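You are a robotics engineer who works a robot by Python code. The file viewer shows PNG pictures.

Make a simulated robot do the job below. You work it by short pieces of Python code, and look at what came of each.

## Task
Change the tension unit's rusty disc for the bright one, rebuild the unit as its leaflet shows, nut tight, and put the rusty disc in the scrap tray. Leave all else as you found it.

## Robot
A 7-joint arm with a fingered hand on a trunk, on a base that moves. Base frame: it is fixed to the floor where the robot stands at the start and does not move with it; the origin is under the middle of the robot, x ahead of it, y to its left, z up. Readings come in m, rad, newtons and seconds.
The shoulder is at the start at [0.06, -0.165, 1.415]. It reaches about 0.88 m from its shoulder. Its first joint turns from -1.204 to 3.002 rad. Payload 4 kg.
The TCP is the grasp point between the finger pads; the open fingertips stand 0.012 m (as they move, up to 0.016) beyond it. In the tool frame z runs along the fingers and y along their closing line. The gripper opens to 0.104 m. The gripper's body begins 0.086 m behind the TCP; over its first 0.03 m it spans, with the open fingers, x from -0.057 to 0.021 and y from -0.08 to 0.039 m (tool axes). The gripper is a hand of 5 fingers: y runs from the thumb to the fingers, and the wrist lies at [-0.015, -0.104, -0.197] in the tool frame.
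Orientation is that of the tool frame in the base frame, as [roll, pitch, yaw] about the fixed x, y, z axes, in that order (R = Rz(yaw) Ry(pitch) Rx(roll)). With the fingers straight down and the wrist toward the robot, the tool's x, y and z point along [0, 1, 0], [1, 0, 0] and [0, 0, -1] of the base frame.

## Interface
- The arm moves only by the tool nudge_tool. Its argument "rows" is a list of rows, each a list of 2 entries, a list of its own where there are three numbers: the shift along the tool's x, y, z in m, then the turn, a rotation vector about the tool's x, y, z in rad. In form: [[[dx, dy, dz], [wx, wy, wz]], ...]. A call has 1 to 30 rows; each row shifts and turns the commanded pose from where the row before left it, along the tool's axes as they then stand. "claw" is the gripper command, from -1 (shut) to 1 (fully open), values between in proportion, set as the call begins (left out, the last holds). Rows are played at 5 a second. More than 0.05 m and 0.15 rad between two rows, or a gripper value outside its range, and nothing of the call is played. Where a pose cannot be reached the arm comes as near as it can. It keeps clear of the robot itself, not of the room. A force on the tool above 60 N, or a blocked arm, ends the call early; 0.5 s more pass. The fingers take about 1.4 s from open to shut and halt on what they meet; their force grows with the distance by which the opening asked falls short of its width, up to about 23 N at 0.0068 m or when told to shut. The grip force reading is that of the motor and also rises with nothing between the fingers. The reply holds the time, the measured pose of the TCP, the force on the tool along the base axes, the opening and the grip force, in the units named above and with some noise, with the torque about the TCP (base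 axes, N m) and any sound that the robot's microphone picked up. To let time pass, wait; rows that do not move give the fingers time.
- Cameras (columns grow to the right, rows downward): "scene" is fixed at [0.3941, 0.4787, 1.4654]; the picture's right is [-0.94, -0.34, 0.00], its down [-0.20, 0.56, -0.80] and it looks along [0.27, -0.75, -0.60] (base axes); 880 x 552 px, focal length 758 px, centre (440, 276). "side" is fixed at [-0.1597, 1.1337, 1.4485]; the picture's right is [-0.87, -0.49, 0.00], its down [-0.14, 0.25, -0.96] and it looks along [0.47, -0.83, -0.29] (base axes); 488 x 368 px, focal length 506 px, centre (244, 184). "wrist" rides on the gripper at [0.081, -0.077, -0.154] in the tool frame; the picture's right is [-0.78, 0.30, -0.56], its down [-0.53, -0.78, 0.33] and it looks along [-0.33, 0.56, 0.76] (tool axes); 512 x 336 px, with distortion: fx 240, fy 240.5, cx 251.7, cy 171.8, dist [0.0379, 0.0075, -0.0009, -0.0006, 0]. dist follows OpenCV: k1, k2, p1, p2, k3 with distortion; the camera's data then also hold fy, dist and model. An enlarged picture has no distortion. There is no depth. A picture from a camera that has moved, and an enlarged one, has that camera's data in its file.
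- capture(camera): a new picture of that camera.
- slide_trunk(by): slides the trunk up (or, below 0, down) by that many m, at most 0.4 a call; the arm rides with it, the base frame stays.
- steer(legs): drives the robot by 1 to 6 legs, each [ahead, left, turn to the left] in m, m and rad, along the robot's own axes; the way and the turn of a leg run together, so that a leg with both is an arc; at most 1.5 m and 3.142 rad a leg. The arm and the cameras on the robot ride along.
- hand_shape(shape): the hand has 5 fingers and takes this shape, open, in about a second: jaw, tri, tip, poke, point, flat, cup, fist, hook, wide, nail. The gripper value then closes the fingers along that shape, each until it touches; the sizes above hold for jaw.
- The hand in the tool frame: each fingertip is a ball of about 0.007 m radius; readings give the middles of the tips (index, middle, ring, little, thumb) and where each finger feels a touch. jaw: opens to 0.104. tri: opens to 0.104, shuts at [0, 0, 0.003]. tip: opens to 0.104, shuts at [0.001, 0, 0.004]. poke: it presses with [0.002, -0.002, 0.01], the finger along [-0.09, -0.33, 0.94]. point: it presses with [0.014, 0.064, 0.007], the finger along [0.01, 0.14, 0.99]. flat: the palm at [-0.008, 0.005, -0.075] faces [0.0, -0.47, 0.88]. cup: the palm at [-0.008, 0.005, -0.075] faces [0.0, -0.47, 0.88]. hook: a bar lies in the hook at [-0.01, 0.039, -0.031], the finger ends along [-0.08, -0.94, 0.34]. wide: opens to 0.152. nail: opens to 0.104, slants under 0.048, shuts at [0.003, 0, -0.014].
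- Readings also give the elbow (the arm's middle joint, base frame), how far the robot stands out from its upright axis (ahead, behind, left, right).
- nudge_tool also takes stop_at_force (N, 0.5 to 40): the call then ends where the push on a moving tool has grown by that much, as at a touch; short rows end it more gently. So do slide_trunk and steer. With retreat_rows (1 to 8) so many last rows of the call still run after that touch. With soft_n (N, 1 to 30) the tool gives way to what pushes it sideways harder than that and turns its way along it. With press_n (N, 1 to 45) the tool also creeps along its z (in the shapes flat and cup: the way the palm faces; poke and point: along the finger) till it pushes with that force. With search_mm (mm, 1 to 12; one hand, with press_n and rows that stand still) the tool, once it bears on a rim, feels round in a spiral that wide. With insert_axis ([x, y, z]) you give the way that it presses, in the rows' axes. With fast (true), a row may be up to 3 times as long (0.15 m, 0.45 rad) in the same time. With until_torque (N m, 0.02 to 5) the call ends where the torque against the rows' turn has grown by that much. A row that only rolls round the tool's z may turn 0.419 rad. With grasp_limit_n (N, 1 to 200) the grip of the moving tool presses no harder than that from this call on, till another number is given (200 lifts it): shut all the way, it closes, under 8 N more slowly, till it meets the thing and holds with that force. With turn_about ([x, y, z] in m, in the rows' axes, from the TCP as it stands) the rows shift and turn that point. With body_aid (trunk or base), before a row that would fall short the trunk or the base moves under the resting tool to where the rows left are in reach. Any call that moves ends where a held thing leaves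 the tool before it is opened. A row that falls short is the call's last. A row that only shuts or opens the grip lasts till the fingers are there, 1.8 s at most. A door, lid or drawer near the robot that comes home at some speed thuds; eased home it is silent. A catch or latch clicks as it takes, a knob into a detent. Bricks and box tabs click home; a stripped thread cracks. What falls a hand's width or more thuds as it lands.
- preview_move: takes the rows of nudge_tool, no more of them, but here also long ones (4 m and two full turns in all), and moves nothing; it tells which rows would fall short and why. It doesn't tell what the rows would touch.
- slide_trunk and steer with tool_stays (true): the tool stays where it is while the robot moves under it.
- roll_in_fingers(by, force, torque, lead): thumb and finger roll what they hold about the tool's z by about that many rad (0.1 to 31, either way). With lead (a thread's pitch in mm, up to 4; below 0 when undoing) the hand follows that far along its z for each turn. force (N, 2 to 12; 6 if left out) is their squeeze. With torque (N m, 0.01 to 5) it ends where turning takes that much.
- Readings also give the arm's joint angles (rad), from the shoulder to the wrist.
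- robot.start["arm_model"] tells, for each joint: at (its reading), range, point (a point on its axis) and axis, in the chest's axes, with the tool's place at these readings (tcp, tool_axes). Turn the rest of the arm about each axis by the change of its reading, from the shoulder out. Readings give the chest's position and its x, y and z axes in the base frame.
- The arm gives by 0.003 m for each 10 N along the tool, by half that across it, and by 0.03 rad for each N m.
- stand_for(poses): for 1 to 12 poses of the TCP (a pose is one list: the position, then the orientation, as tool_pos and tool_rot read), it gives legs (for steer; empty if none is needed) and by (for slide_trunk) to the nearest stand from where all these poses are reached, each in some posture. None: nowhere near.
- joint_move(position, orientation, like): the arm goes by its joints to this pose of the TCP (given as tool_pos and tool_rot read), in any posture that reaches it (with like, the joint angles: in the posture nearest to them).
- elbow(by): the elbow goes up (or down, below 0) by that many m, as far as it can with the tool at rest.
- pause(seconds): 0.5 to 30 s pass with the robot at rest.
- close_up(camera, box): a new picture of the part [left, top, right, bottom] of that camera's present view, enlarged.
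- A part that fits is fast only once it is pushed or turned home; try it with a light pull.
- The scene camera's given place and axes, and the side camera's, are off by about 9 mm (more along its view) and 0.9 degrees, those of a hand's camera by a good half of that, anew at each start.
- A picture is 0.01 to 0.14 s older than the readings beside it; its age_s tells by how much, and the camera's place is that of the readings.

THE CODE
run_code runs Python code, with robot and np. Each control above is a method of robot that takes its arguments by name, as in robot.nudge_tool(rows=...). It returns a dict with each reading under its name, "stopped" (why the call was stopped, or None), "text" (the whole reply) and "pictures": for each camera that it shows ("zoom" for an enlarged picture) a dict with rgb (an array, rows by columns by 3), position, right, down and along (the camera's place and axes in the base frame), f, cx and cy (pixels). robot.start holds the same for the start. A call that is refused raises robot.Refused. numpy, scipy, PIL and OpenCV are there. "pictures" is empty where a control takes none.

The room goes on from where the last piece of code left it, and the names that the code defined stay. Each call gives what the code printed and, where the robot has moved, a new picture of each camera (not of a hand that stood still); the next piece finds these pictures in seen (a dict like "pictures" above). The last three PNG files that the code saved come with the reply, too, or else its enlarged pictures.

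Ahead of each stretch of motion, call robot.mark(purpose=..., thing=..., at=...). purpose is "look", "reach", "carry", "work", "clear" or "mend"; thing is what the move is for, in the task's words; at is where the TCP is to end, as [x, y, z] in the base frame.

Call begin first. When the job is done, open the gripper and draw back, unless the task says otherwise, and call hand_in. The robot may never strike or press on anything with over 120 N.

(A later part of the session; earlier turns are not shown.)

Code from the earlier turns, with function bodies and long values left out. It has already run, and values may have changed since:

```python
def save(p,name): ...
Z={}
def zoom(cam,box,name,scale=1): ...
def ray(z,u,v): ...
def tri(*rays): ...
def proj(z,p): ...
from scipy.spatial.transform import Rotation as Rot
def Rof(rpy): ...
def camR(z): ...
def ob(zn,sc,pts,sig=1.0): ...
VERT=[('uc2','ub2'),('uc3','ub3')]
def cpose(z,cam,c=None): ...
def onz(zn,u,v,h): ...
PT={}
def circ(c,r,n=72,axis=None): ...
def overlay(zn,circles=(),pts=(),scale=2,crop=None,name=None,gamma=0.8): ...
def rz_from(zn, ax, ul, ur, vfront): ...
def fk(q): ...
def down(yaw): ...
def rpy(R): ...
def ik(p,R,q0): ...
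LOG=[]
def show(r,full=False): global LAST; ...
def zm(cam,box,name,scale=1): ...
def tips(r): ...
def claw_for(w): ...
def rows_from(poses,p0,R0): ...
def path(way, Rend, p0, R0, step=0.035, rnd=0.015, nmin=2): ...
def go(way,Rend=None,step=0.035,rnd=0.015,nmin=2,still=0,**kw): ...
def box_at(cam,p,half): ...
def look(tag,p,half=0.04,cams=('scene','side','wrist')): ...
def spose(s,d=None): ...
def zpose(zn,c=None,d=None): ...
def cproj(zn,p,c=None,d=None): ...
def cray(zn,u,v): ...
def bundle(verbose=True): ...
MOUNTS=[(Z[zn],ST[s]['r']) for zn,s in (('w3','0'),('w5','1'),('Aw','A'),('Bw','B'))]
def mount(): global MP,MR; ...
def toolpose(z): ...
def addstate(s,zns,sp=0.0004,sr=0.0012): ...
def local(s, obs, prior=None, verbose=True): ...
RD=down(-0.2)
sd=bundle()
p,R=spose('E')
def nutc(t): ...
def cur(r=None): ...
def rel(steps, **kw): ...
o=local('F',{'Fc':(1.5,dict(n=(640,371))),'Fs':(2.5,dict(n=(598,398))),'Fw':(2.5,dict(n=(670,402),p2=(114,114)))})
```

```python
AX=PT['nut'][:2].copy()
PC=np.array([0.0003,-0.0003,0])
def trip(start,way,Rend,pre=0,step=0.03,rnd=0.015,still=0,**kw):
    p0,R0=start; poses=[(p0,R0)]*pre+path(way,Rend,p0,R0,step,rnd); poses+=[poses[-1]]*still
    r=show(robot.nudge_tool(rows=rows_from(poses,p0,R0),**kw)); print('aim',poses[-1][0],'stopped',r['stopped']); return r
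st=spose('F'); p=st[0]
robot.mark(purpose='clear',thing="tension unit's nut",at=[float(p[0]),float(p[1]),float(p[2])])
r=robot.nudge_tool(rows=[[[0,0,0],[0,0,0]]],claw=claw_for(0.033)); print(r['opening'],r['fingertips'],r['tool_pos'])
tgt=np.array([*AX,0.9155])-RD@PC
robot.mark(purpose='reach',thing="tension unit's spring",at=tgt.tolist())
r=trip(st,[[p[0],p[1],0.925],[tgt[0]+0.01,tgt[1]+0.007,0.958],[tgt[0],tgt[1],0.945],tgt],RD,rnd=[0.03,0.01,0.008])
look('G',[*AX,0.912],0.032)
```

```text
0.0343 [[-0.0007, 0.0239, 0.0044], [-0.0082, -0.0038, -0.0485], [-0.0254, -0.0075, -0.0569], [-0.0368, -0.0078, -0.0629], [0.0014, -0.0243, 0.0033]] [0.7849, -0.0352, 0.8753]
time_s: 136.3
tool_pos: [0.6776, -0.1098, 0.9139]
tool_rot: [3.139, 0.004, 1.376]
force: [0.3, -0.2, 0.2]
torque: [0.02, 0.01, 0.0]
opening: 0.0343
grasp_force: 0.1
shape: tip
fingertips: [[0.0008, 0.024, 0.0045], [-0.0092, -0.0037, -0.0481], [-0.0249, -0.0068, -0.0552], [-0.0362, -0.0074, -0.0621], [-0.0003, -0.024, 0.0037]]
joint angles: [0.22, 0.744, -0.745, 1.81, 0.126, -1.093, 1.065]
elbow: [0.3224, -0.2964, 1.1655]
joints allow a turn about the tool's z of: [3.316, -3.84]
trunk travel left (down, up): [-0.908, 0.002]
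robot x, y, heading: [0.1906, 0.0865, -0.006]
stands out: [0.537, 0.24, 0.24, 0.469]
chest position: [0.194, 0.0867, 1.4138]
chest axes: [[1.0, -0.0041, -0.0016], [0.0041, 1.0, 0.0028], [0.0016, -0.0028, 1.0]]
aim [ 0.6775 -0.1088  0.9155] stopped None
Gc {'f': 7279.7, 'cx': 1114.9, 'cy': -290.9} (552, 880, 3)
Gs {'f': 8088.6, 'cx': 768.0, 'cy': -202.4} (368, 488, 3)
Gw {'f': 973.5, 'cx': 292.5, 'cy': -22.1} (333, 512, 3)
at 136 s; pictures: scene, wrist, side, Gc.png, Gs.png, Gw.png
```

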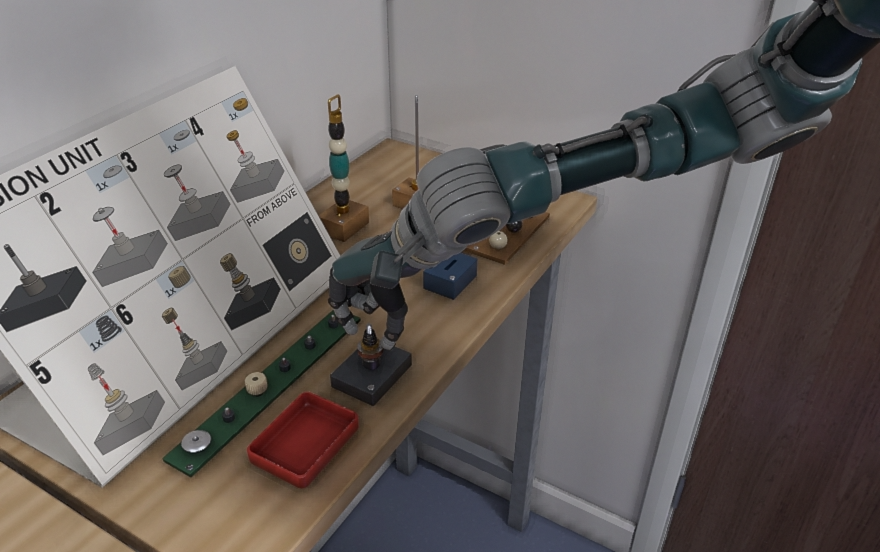

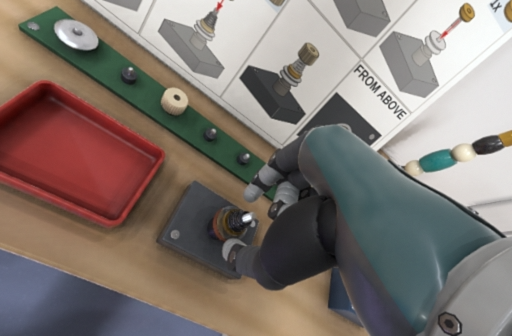

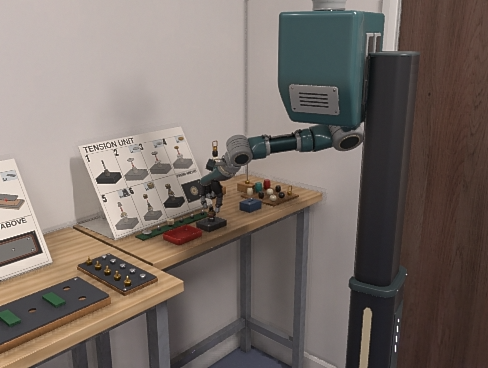

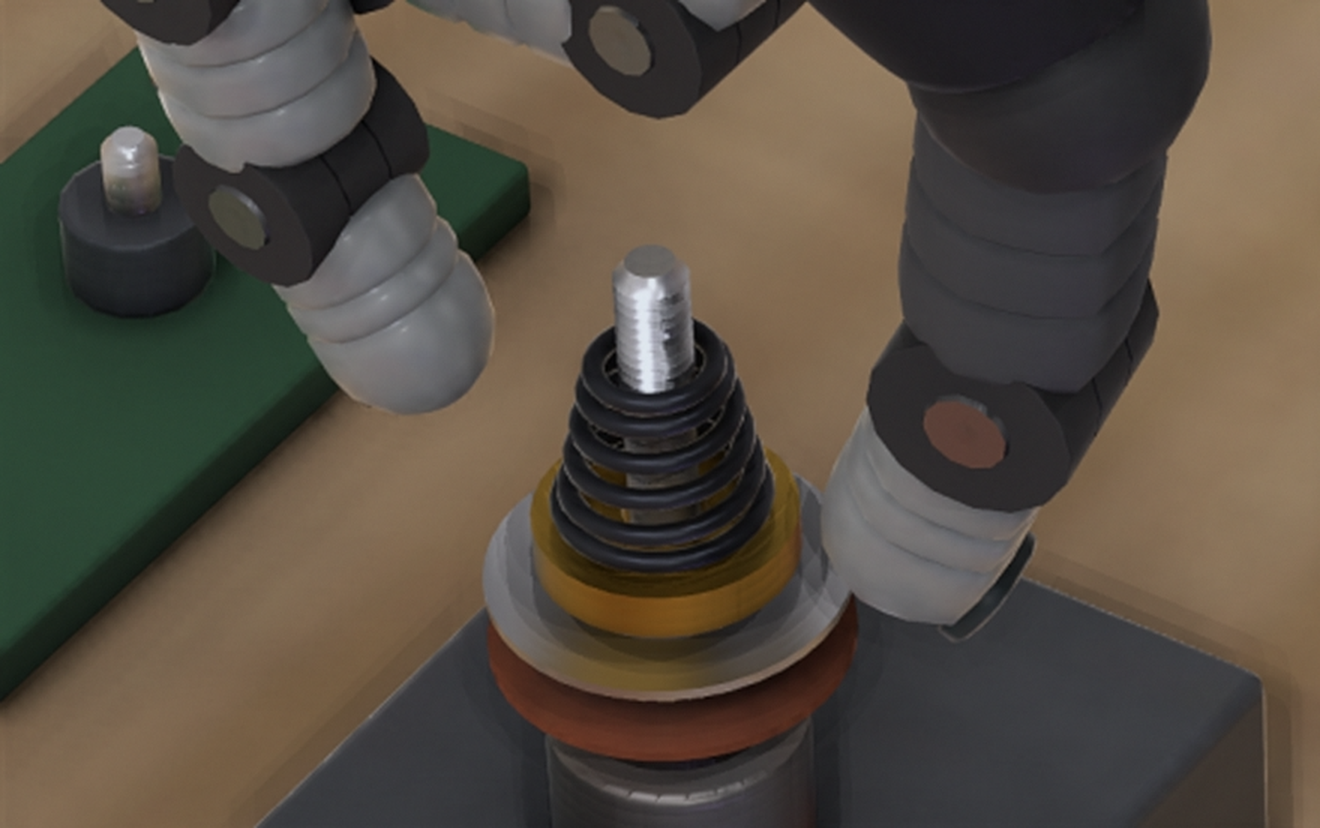

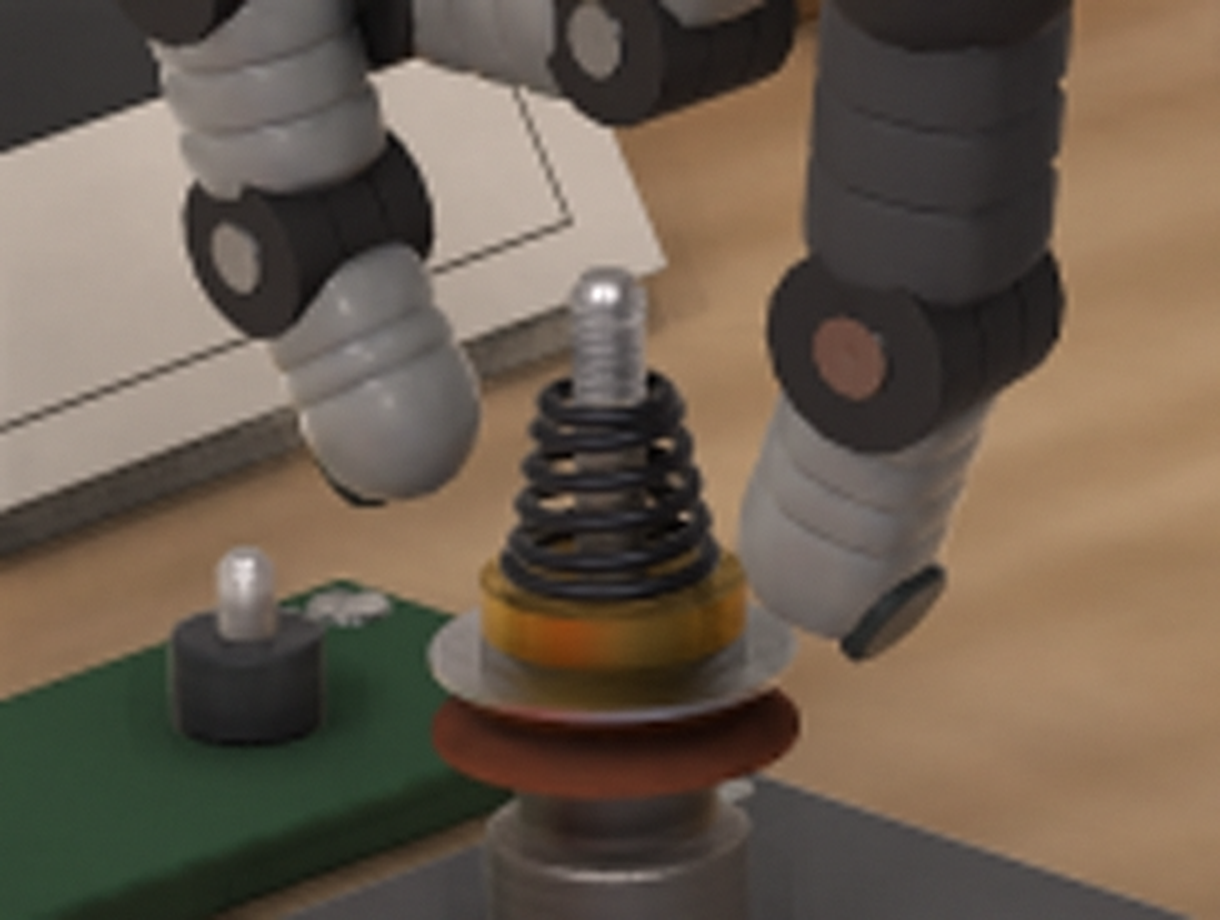

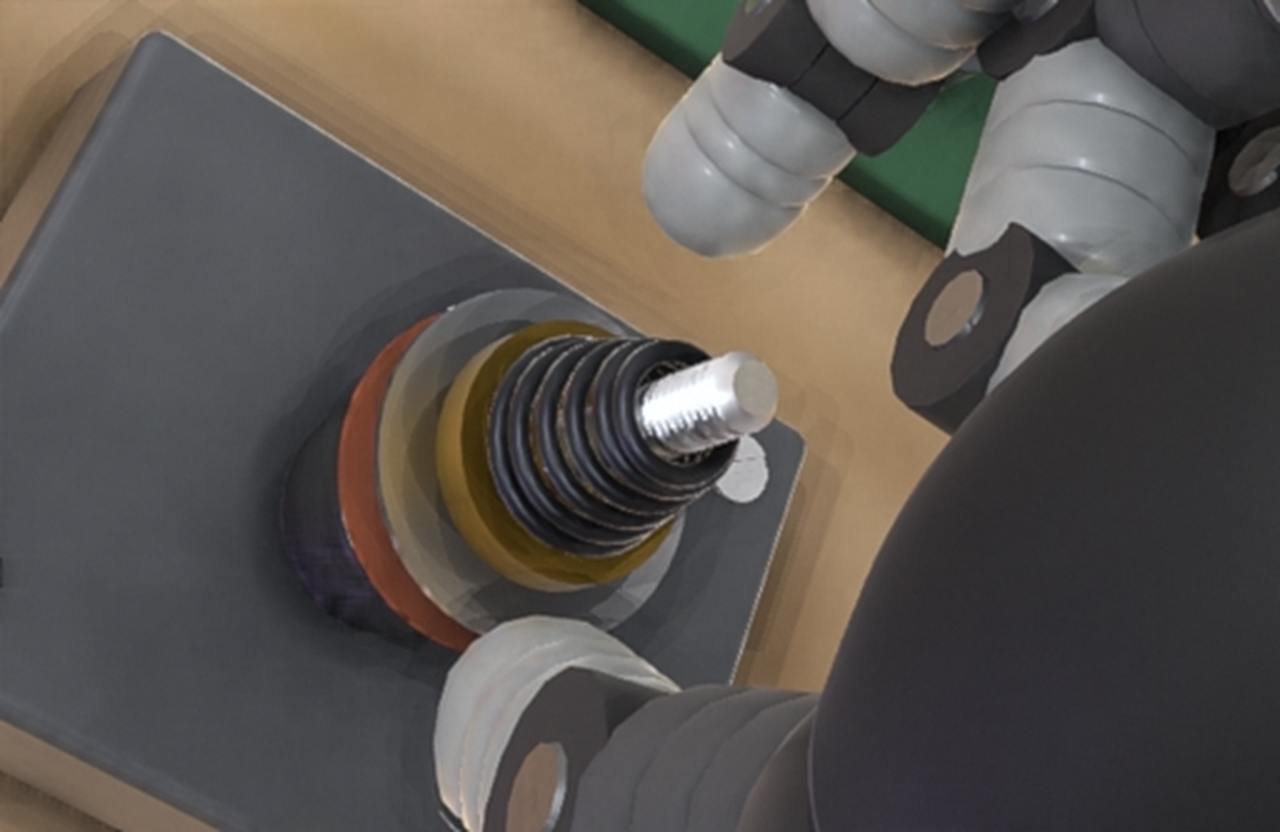

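```python
addstate('G',['Gw']); MOUNTS.append((Z['Gw'],LOG[-1]))
ob('Gc',1.5,dict(stud=(651,261),p6=(128,137),Ghm=(620,40),Ght=(964,432)),1.0)
ob('Gs',2.5,dict(stud=(606,276),p6=(244,554),ss2=(346,606),Ghm=(594,42),Ght=(850,358)),1.2)
ob('Gw',2.5,dict(stud=(755,386),Ghm=(953,308),Ght=(533,790)),0.8)
VERT.append(('nut','stud'))
sd=bundle()
p,R=spose('G'); print(p,PT['stud'],PT['nut'],R.T@(PT['stud']-p),R.T@(PT['Ghm']-p))
AX=PT['stud'][:2].copy()
overlay('Gc',[([*AX,0.9021],0.0104),([*AX,0.8979],0.0104),([*AX,0.8961],0.0145),([*AX,0.8889],0.0145),([*AX,0.9185],0.006),([*AX,0.903],0.0086)],scale=3,crop=(300,140,600,520));
```

```text
cost 44.08780902864759 539
{'scene': array([-0.0003,  0.0014,  0.006 ,  0.0148,  0.0105,  0.0008]), 'side': array([-0.002 ,  0.0024, -0.0017, -0.0016, -0.0057,  0.0002]), 'wrist': array([ 0.0035, -0.0006,  0.0012,  0.0036,  0.006 ,  0.0002])}
{'0': array([ 0.0018, -0.0008, -0.0011,  0.0007, -0.0004, -0.0003]), '1': array([ 0.    ,  0.0006, -0.0004,  0.0018,  0.0002,  0.0002]), 'A': array([ 0.0002,  0.0001, -0.0007, -0.0002, -0.0003, -0.0003]), 'B': array([-0.0005, -0.0005,  0.0002,  0.    , -0.0001, -0.    ]), 'C': array([ 0.0007,  0.0006,  0.0002, -0.    , -0.0001,  0.0002]), 'D': array([-0.    ,  0.0001,  0.0001, -0.    , -0.0001,  0.    ]), 'E': array([ 0.0001,  0.0009, -0.0003, -0.0002,  0.0002,  0.    ]), 'F': array([ 0.,  0.,  0., -0., -0., -0.]), 'G': array([-0.0002, -0.0016,  0.0007,  0.0001,  0.0001,  0.0002])}
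[ 0.6776 -0.1094  0.9144] [ 0.6773 -0.1084  0.9271] [ 0.6773 -0.1084  0.932 ] [ 0.0009 -0.0004 -0.0127] [-0.0021  0.0033 -0.0305]
at 136 s; pictures: ov_Gc.png
```

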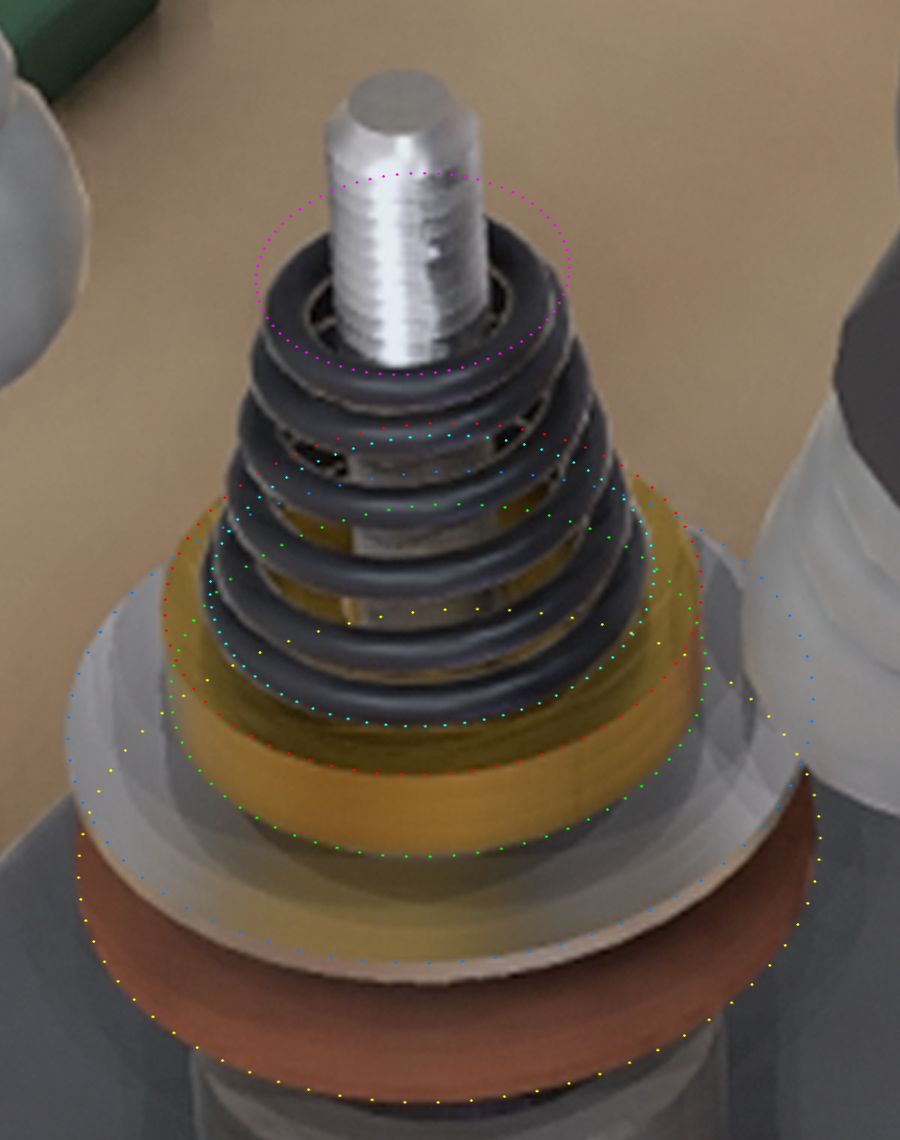

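```python
Z0=[[0,0,0],[0,0,0]]
robot.mark(purpose='reach',thing="tension unit's spring",at=[0.6776,-0.1094,0.9144])
r=show(robot.nudge_tool(rows=[Z0],claw=-1,grasp_limit_n=5))
look('H',[*AX,0.912],0.032)
```

```text
time_s: 138.1
tool_pos: [0.6771, -0.1105, 0.9162]
tool_rot: [3.139, 0.004, 1.376]
force: [0.3, 0.5, 0.6]
mean force: [0.2, -0.01, 0.32]
torque: [-0.01, 0.02, -0.03]
opening: 0.0084
grasp_force: 5.3
shape: tip
fingertips: [[0.0005, 0.0107, 0.0041], [-0.0089, -0.0038, -0.0516], [-0.0255, -0.0067, -0.0604], [-0.0361, -0.007, -0.0661], [-0.0002, -0.0139, 0.0034]]
touch: [[0.0007, 0.0066, 0.0053], -, -, -, [0.0003, -0.0091, 0.0051]]
joint angles: [0.218, 0.745, -0.745, 1.813, 0.126, -1.094, 1.066]
elbow: [0.3184, -0.2963, 1.1647]
joints allow a turn about the tool's z of: [3.316, -3.84]
trunk travel left (down, up): [-0.908, 0.002]
robot x, y, heading: [0.1907, 0.0865, -0.006]
stands out: [0.528, 0.24, 0.24, 0.47]
chest position: [0.1939, 0.0868, 1.4138]
chest axes: [[1.0, -0.0041, -0.0015], [0.0041, 1.0, 0.0027], [0.0015, -0.0027, 1.0]]
Hc {'f': 7279.7, 'cx': 1114.9, 'cy': -289.0} (552, 880, 3)
Hs {'f': 8088.6, 'cx': 767.2, 'cy': -201.6} (368, 488, 3)
Hw {'f': 981.2, 'cx': 302.1, 'cy': -21.6} (333, 512, 3)
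at 138 s; pictures: scene, wrist, side, Hc.png, Hs.png, Hw.png
```

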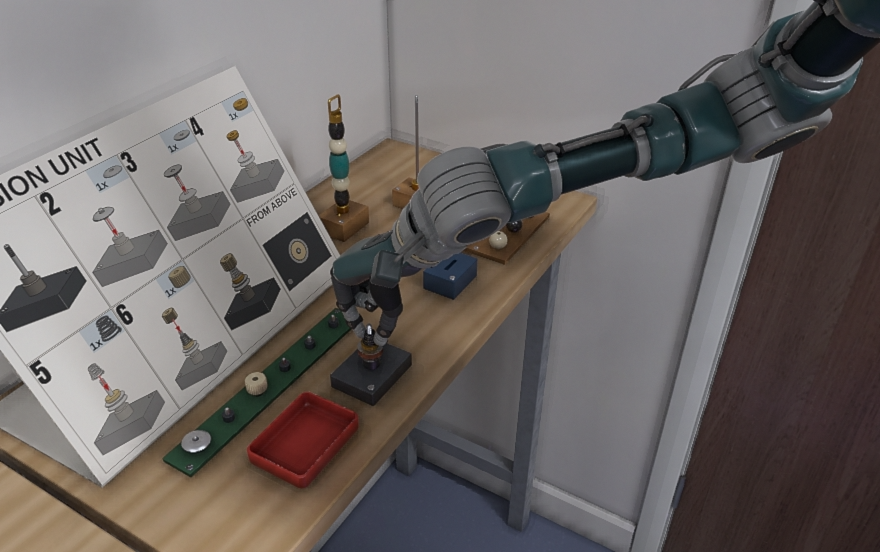

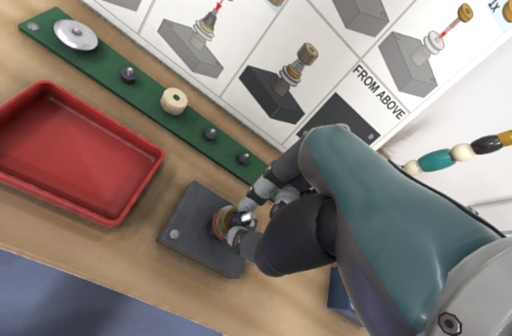

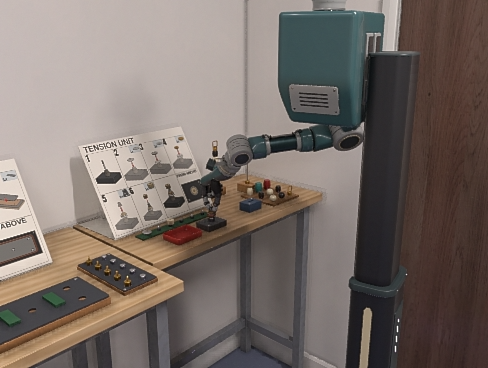

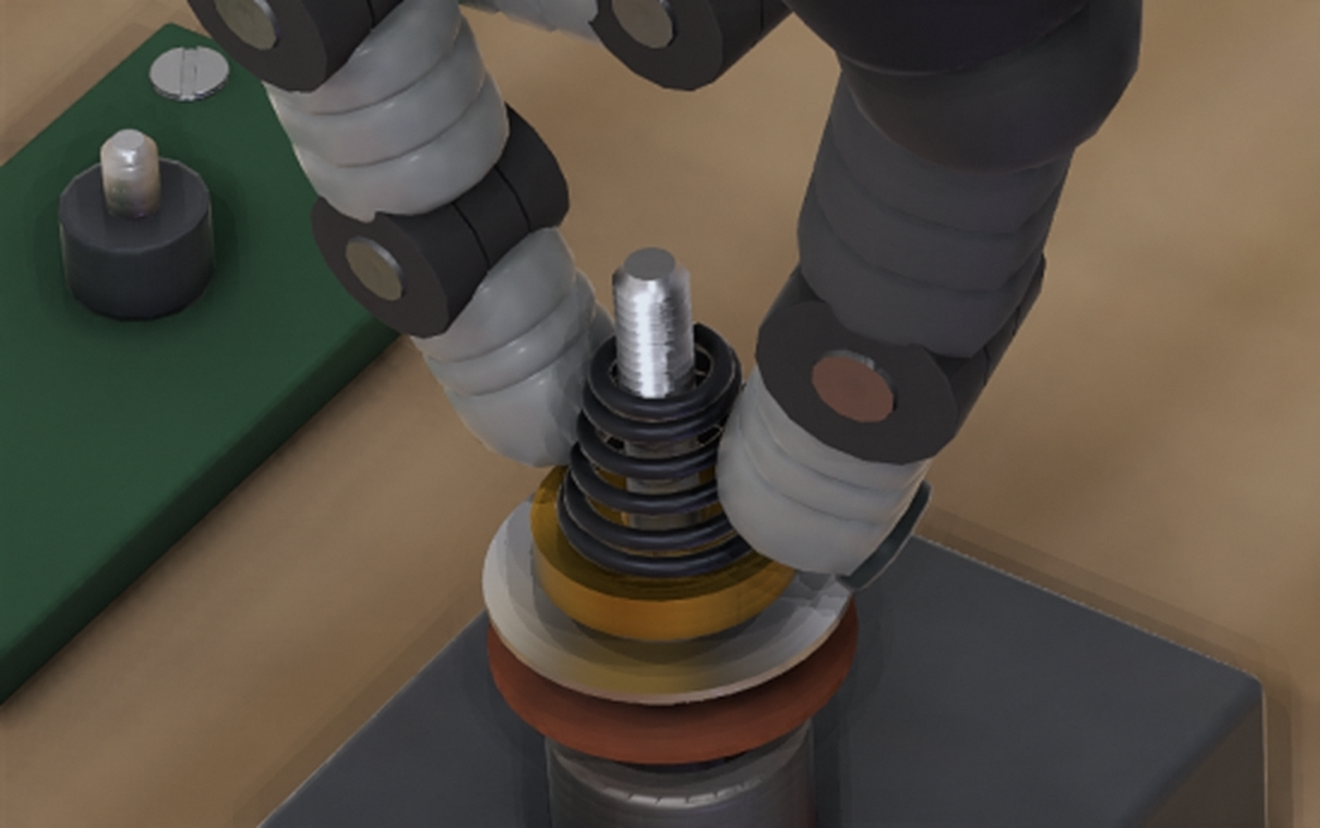

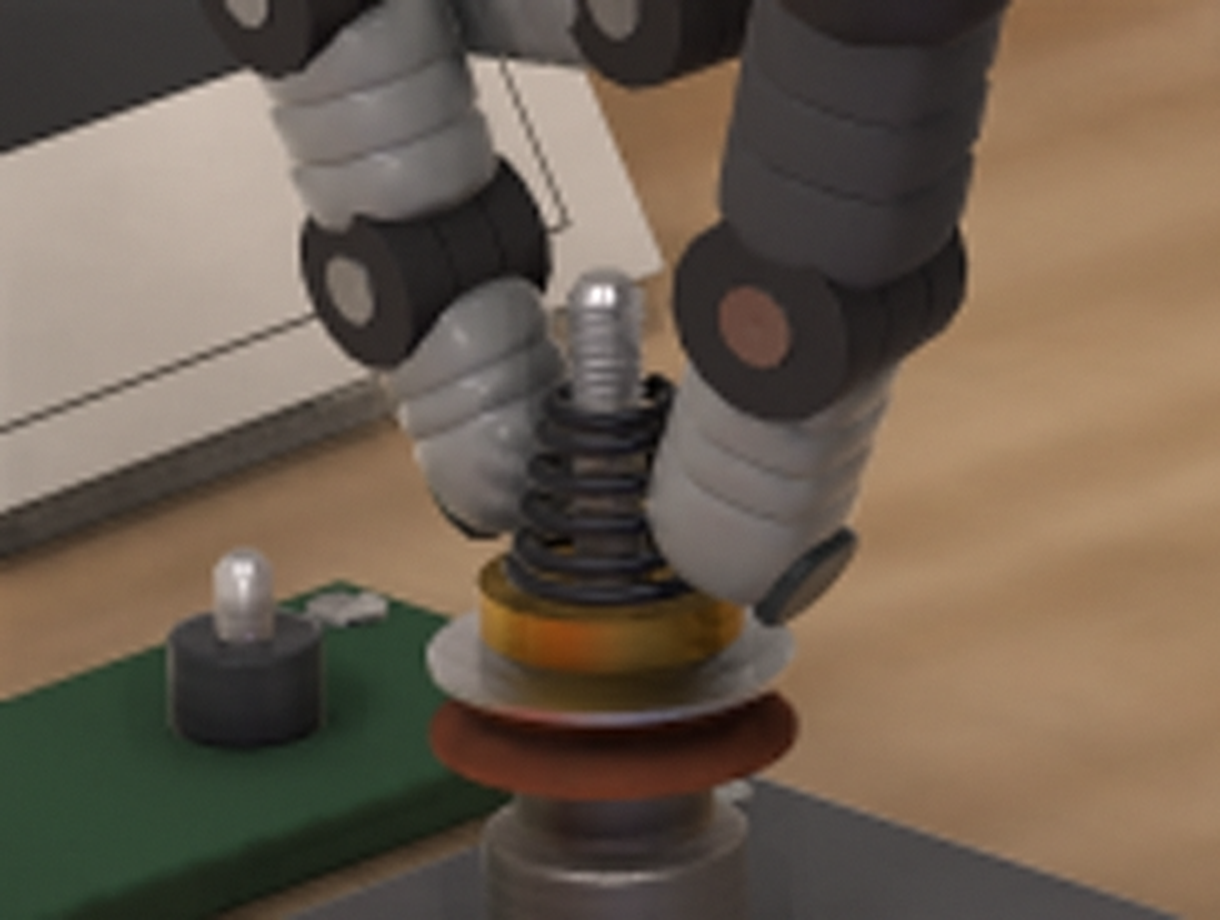

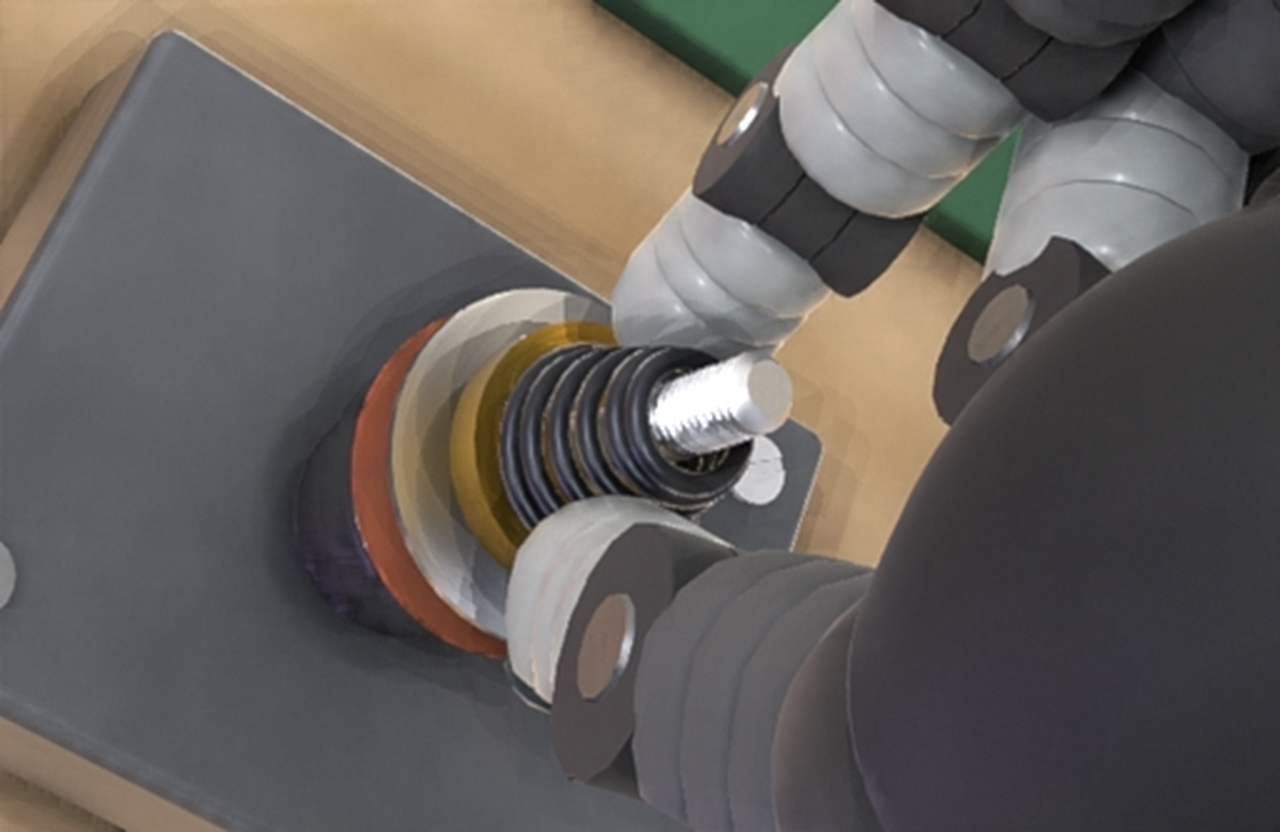

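```python
st=spose('G'); p=st[0]
SP=np.array([0.0006,-0.0011,0])
tgt=np.array([*PT['p4'][:2],0.888])-RD@SP
robot.mark(purpose='carry',thing="tension unit's spring",at=tgt.tolist())
r=trip(st,[[p[0],p[1],0.962],[tgt[0],tgt[1],0.925],tgt],RD,step=0.022,rnd=[0.014,0.02])
look('I',[*PT['p4'][:2],0.878],0.032)
```

```text
time_s: 140.4
tool_pos: [0.7501, -0.0913, 0.9385]
tool_rot: [-3.138, -0.007, 1.376]
force: [1.1, -0.2, 0.5]
torque: [0.0, -0.01, 0.02]
opening: 0.0001
grasp_force: 0.3
shape: tip
fingertips: [[0.001, 0.0057, 0.005], [-0.0082, -0.0046, -0.047], [-0.0243, -0.0072, -0.0559], [-0.0369, -0.0084, -0.062], [0.0006, -0.0075, 0.0034]]
joint angles: [0.422, 0.623, -0.764, 1.632, 0.222, -1.127, 0.955]
elbow: [0.3809, -0.2623, 1.1617]
joints allow a turn about the tool's z of: [2.618, -2.793]
trunk travel left (down, up): [-0.909, 0.001]
robot x, y, heading: [0.1907, 0.0865, -0.006]
stands out: [0.603, 0.24, 0.24, 0.437]
chest position: [0.1921, 0.0856, 1.4149]
chest axes: [[1.0, -0.0043, -0.001], [0.0043, 1.0, 0.0031], [0.001, -0.0031, 1.0]]
heard: thud
stopped in row 10: the held thing left the tool; the commanded pose is now the measured one
aim [ 0.776  -0.0817  0.888 ] stopped stopped in row 10: the held thing left the tool; the commanded pose is now the measured one
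Ic {'f': 7488.1, 'cx': 1991.3, 'cy': -491.8} (552, 880, 3)
Is {'f': 8088.6, 'cx': 1247.2, 'cy': -320.0} (368, 488, 3)
Iw {'f': 1246.4, 'cx': 482.1, 'cy': 7.0} (333, 512, 3)
at 142 s; pictures: scene, wrist, side, Ic.png, Is.png, Iw.png
```

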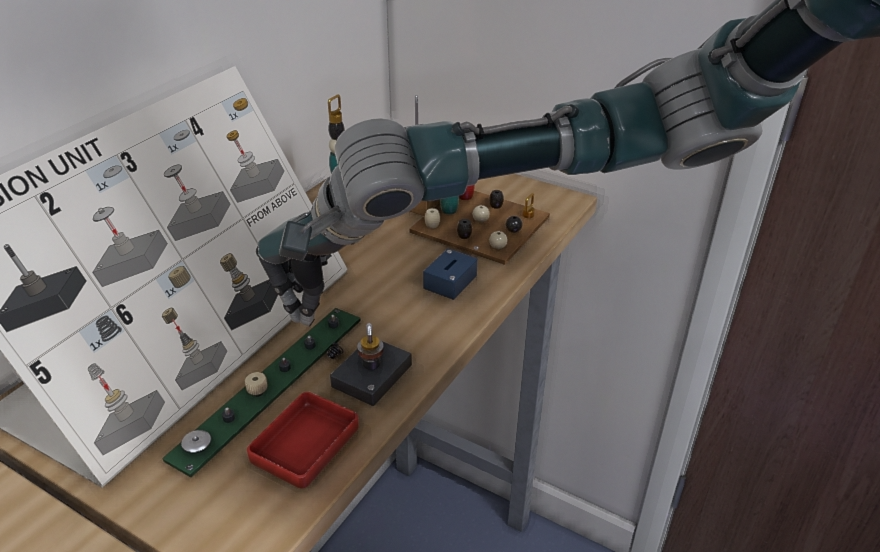

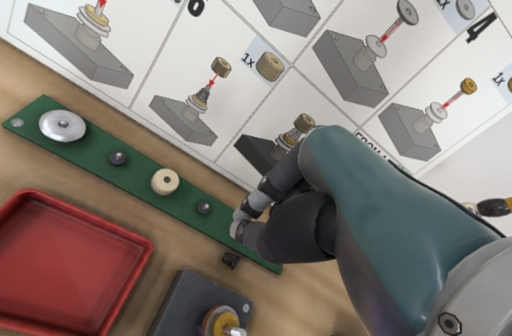

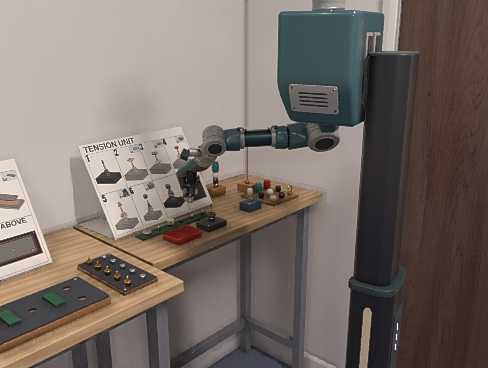

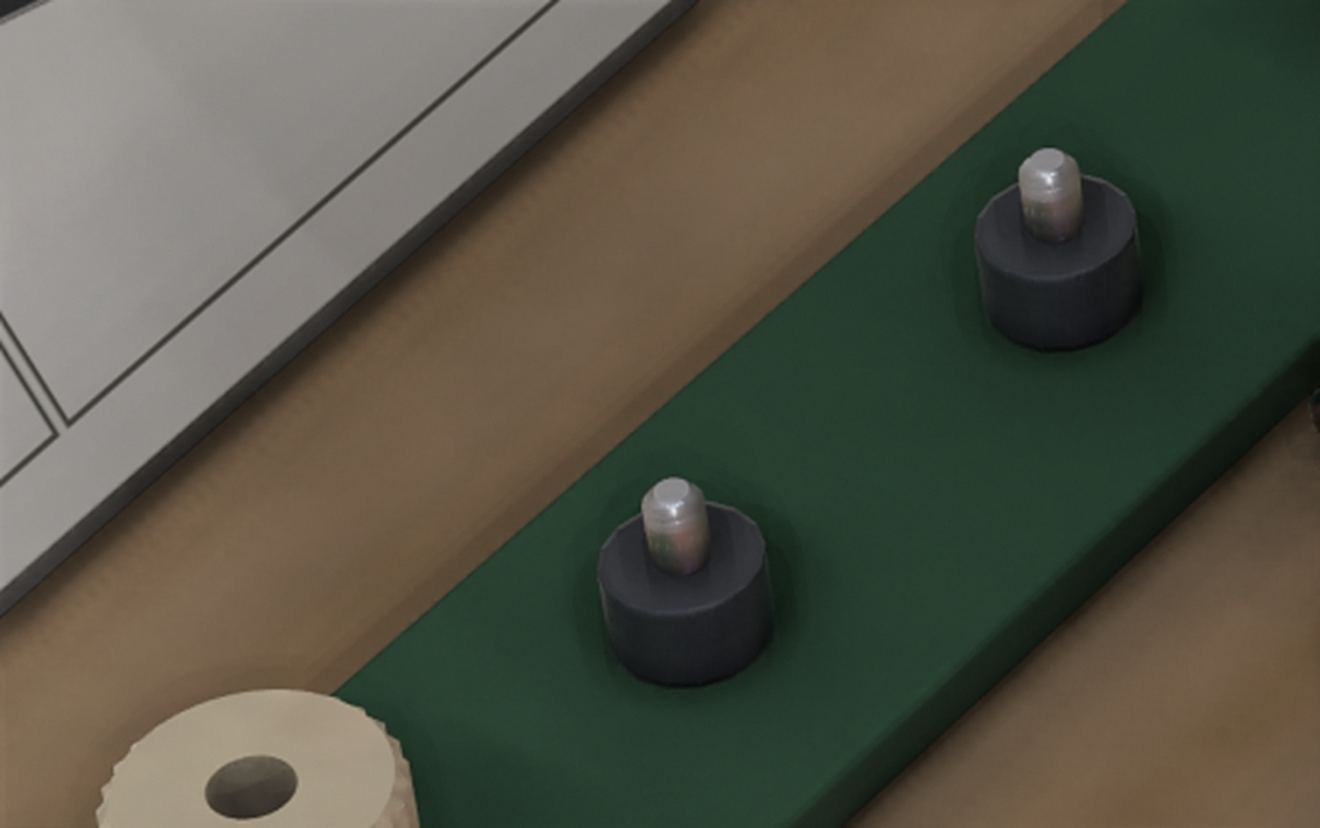

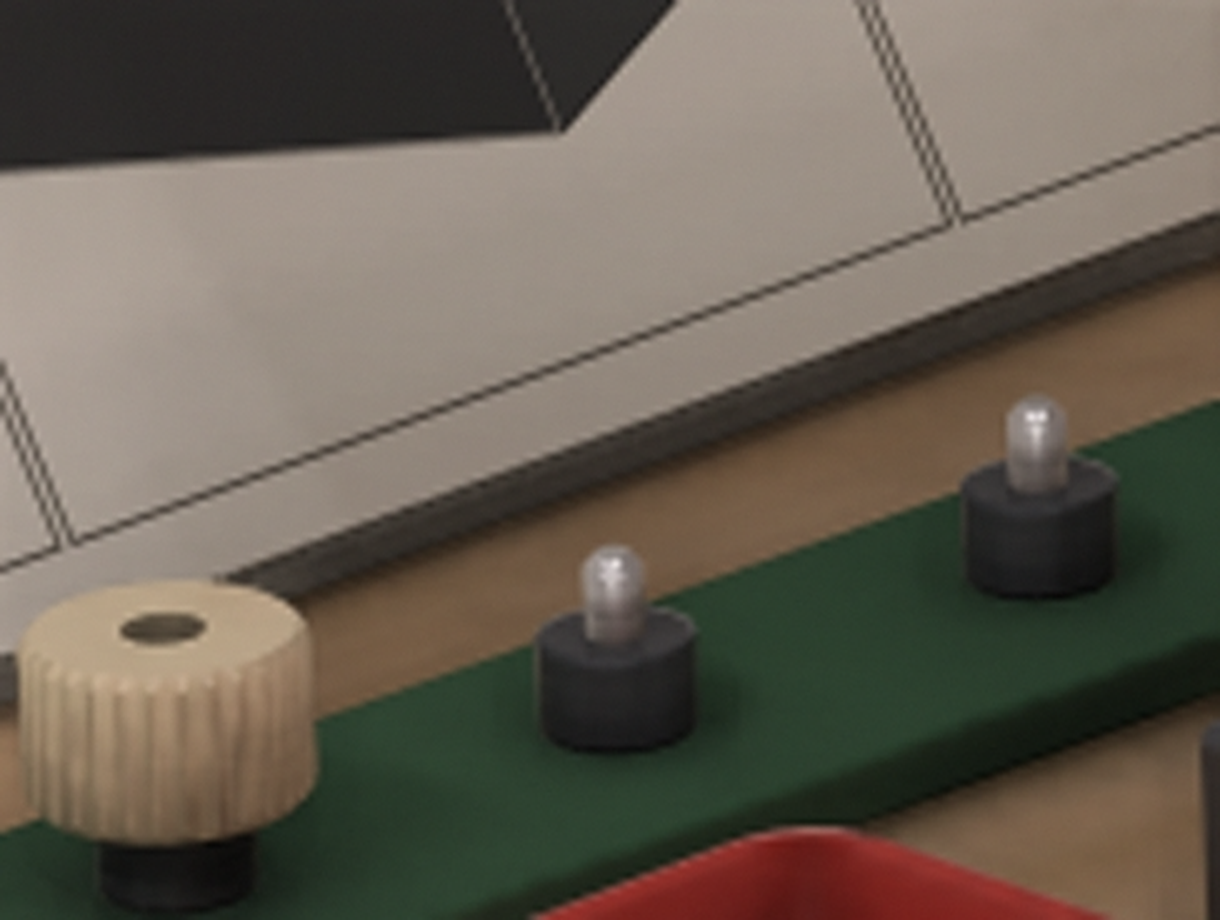

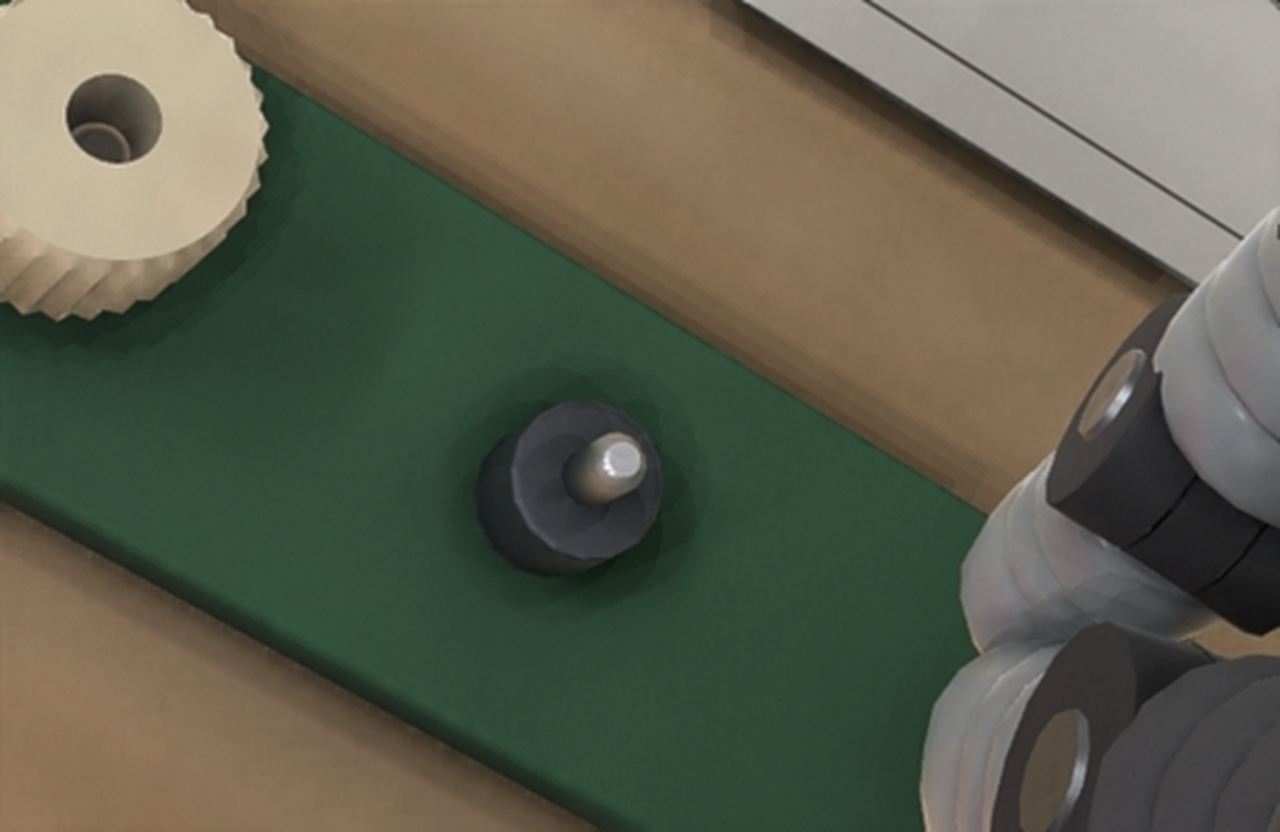

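```python
ps=onz('s0',335,351,0.858); print(ps)
look('J',ps,0.03)
addstate('I',['Iw','Jw'])
```

```text
[ 0.7322 -0.1249  0.858 ]
Jc {'f': 8305.2, 'cx': 1590.0, 'cy': -545.4} (552, 880, 3)
Js {'f': 8088.6, 'cx': 943.2, 'cy': -383.2} (368, 488, 3)
Jw {'f': 1422.4, 'cx': 392.8, 'cy': -341.5} (333, 512, 3)
at 143 s; pictures: Jc.png, Js.png, Jw.png
```

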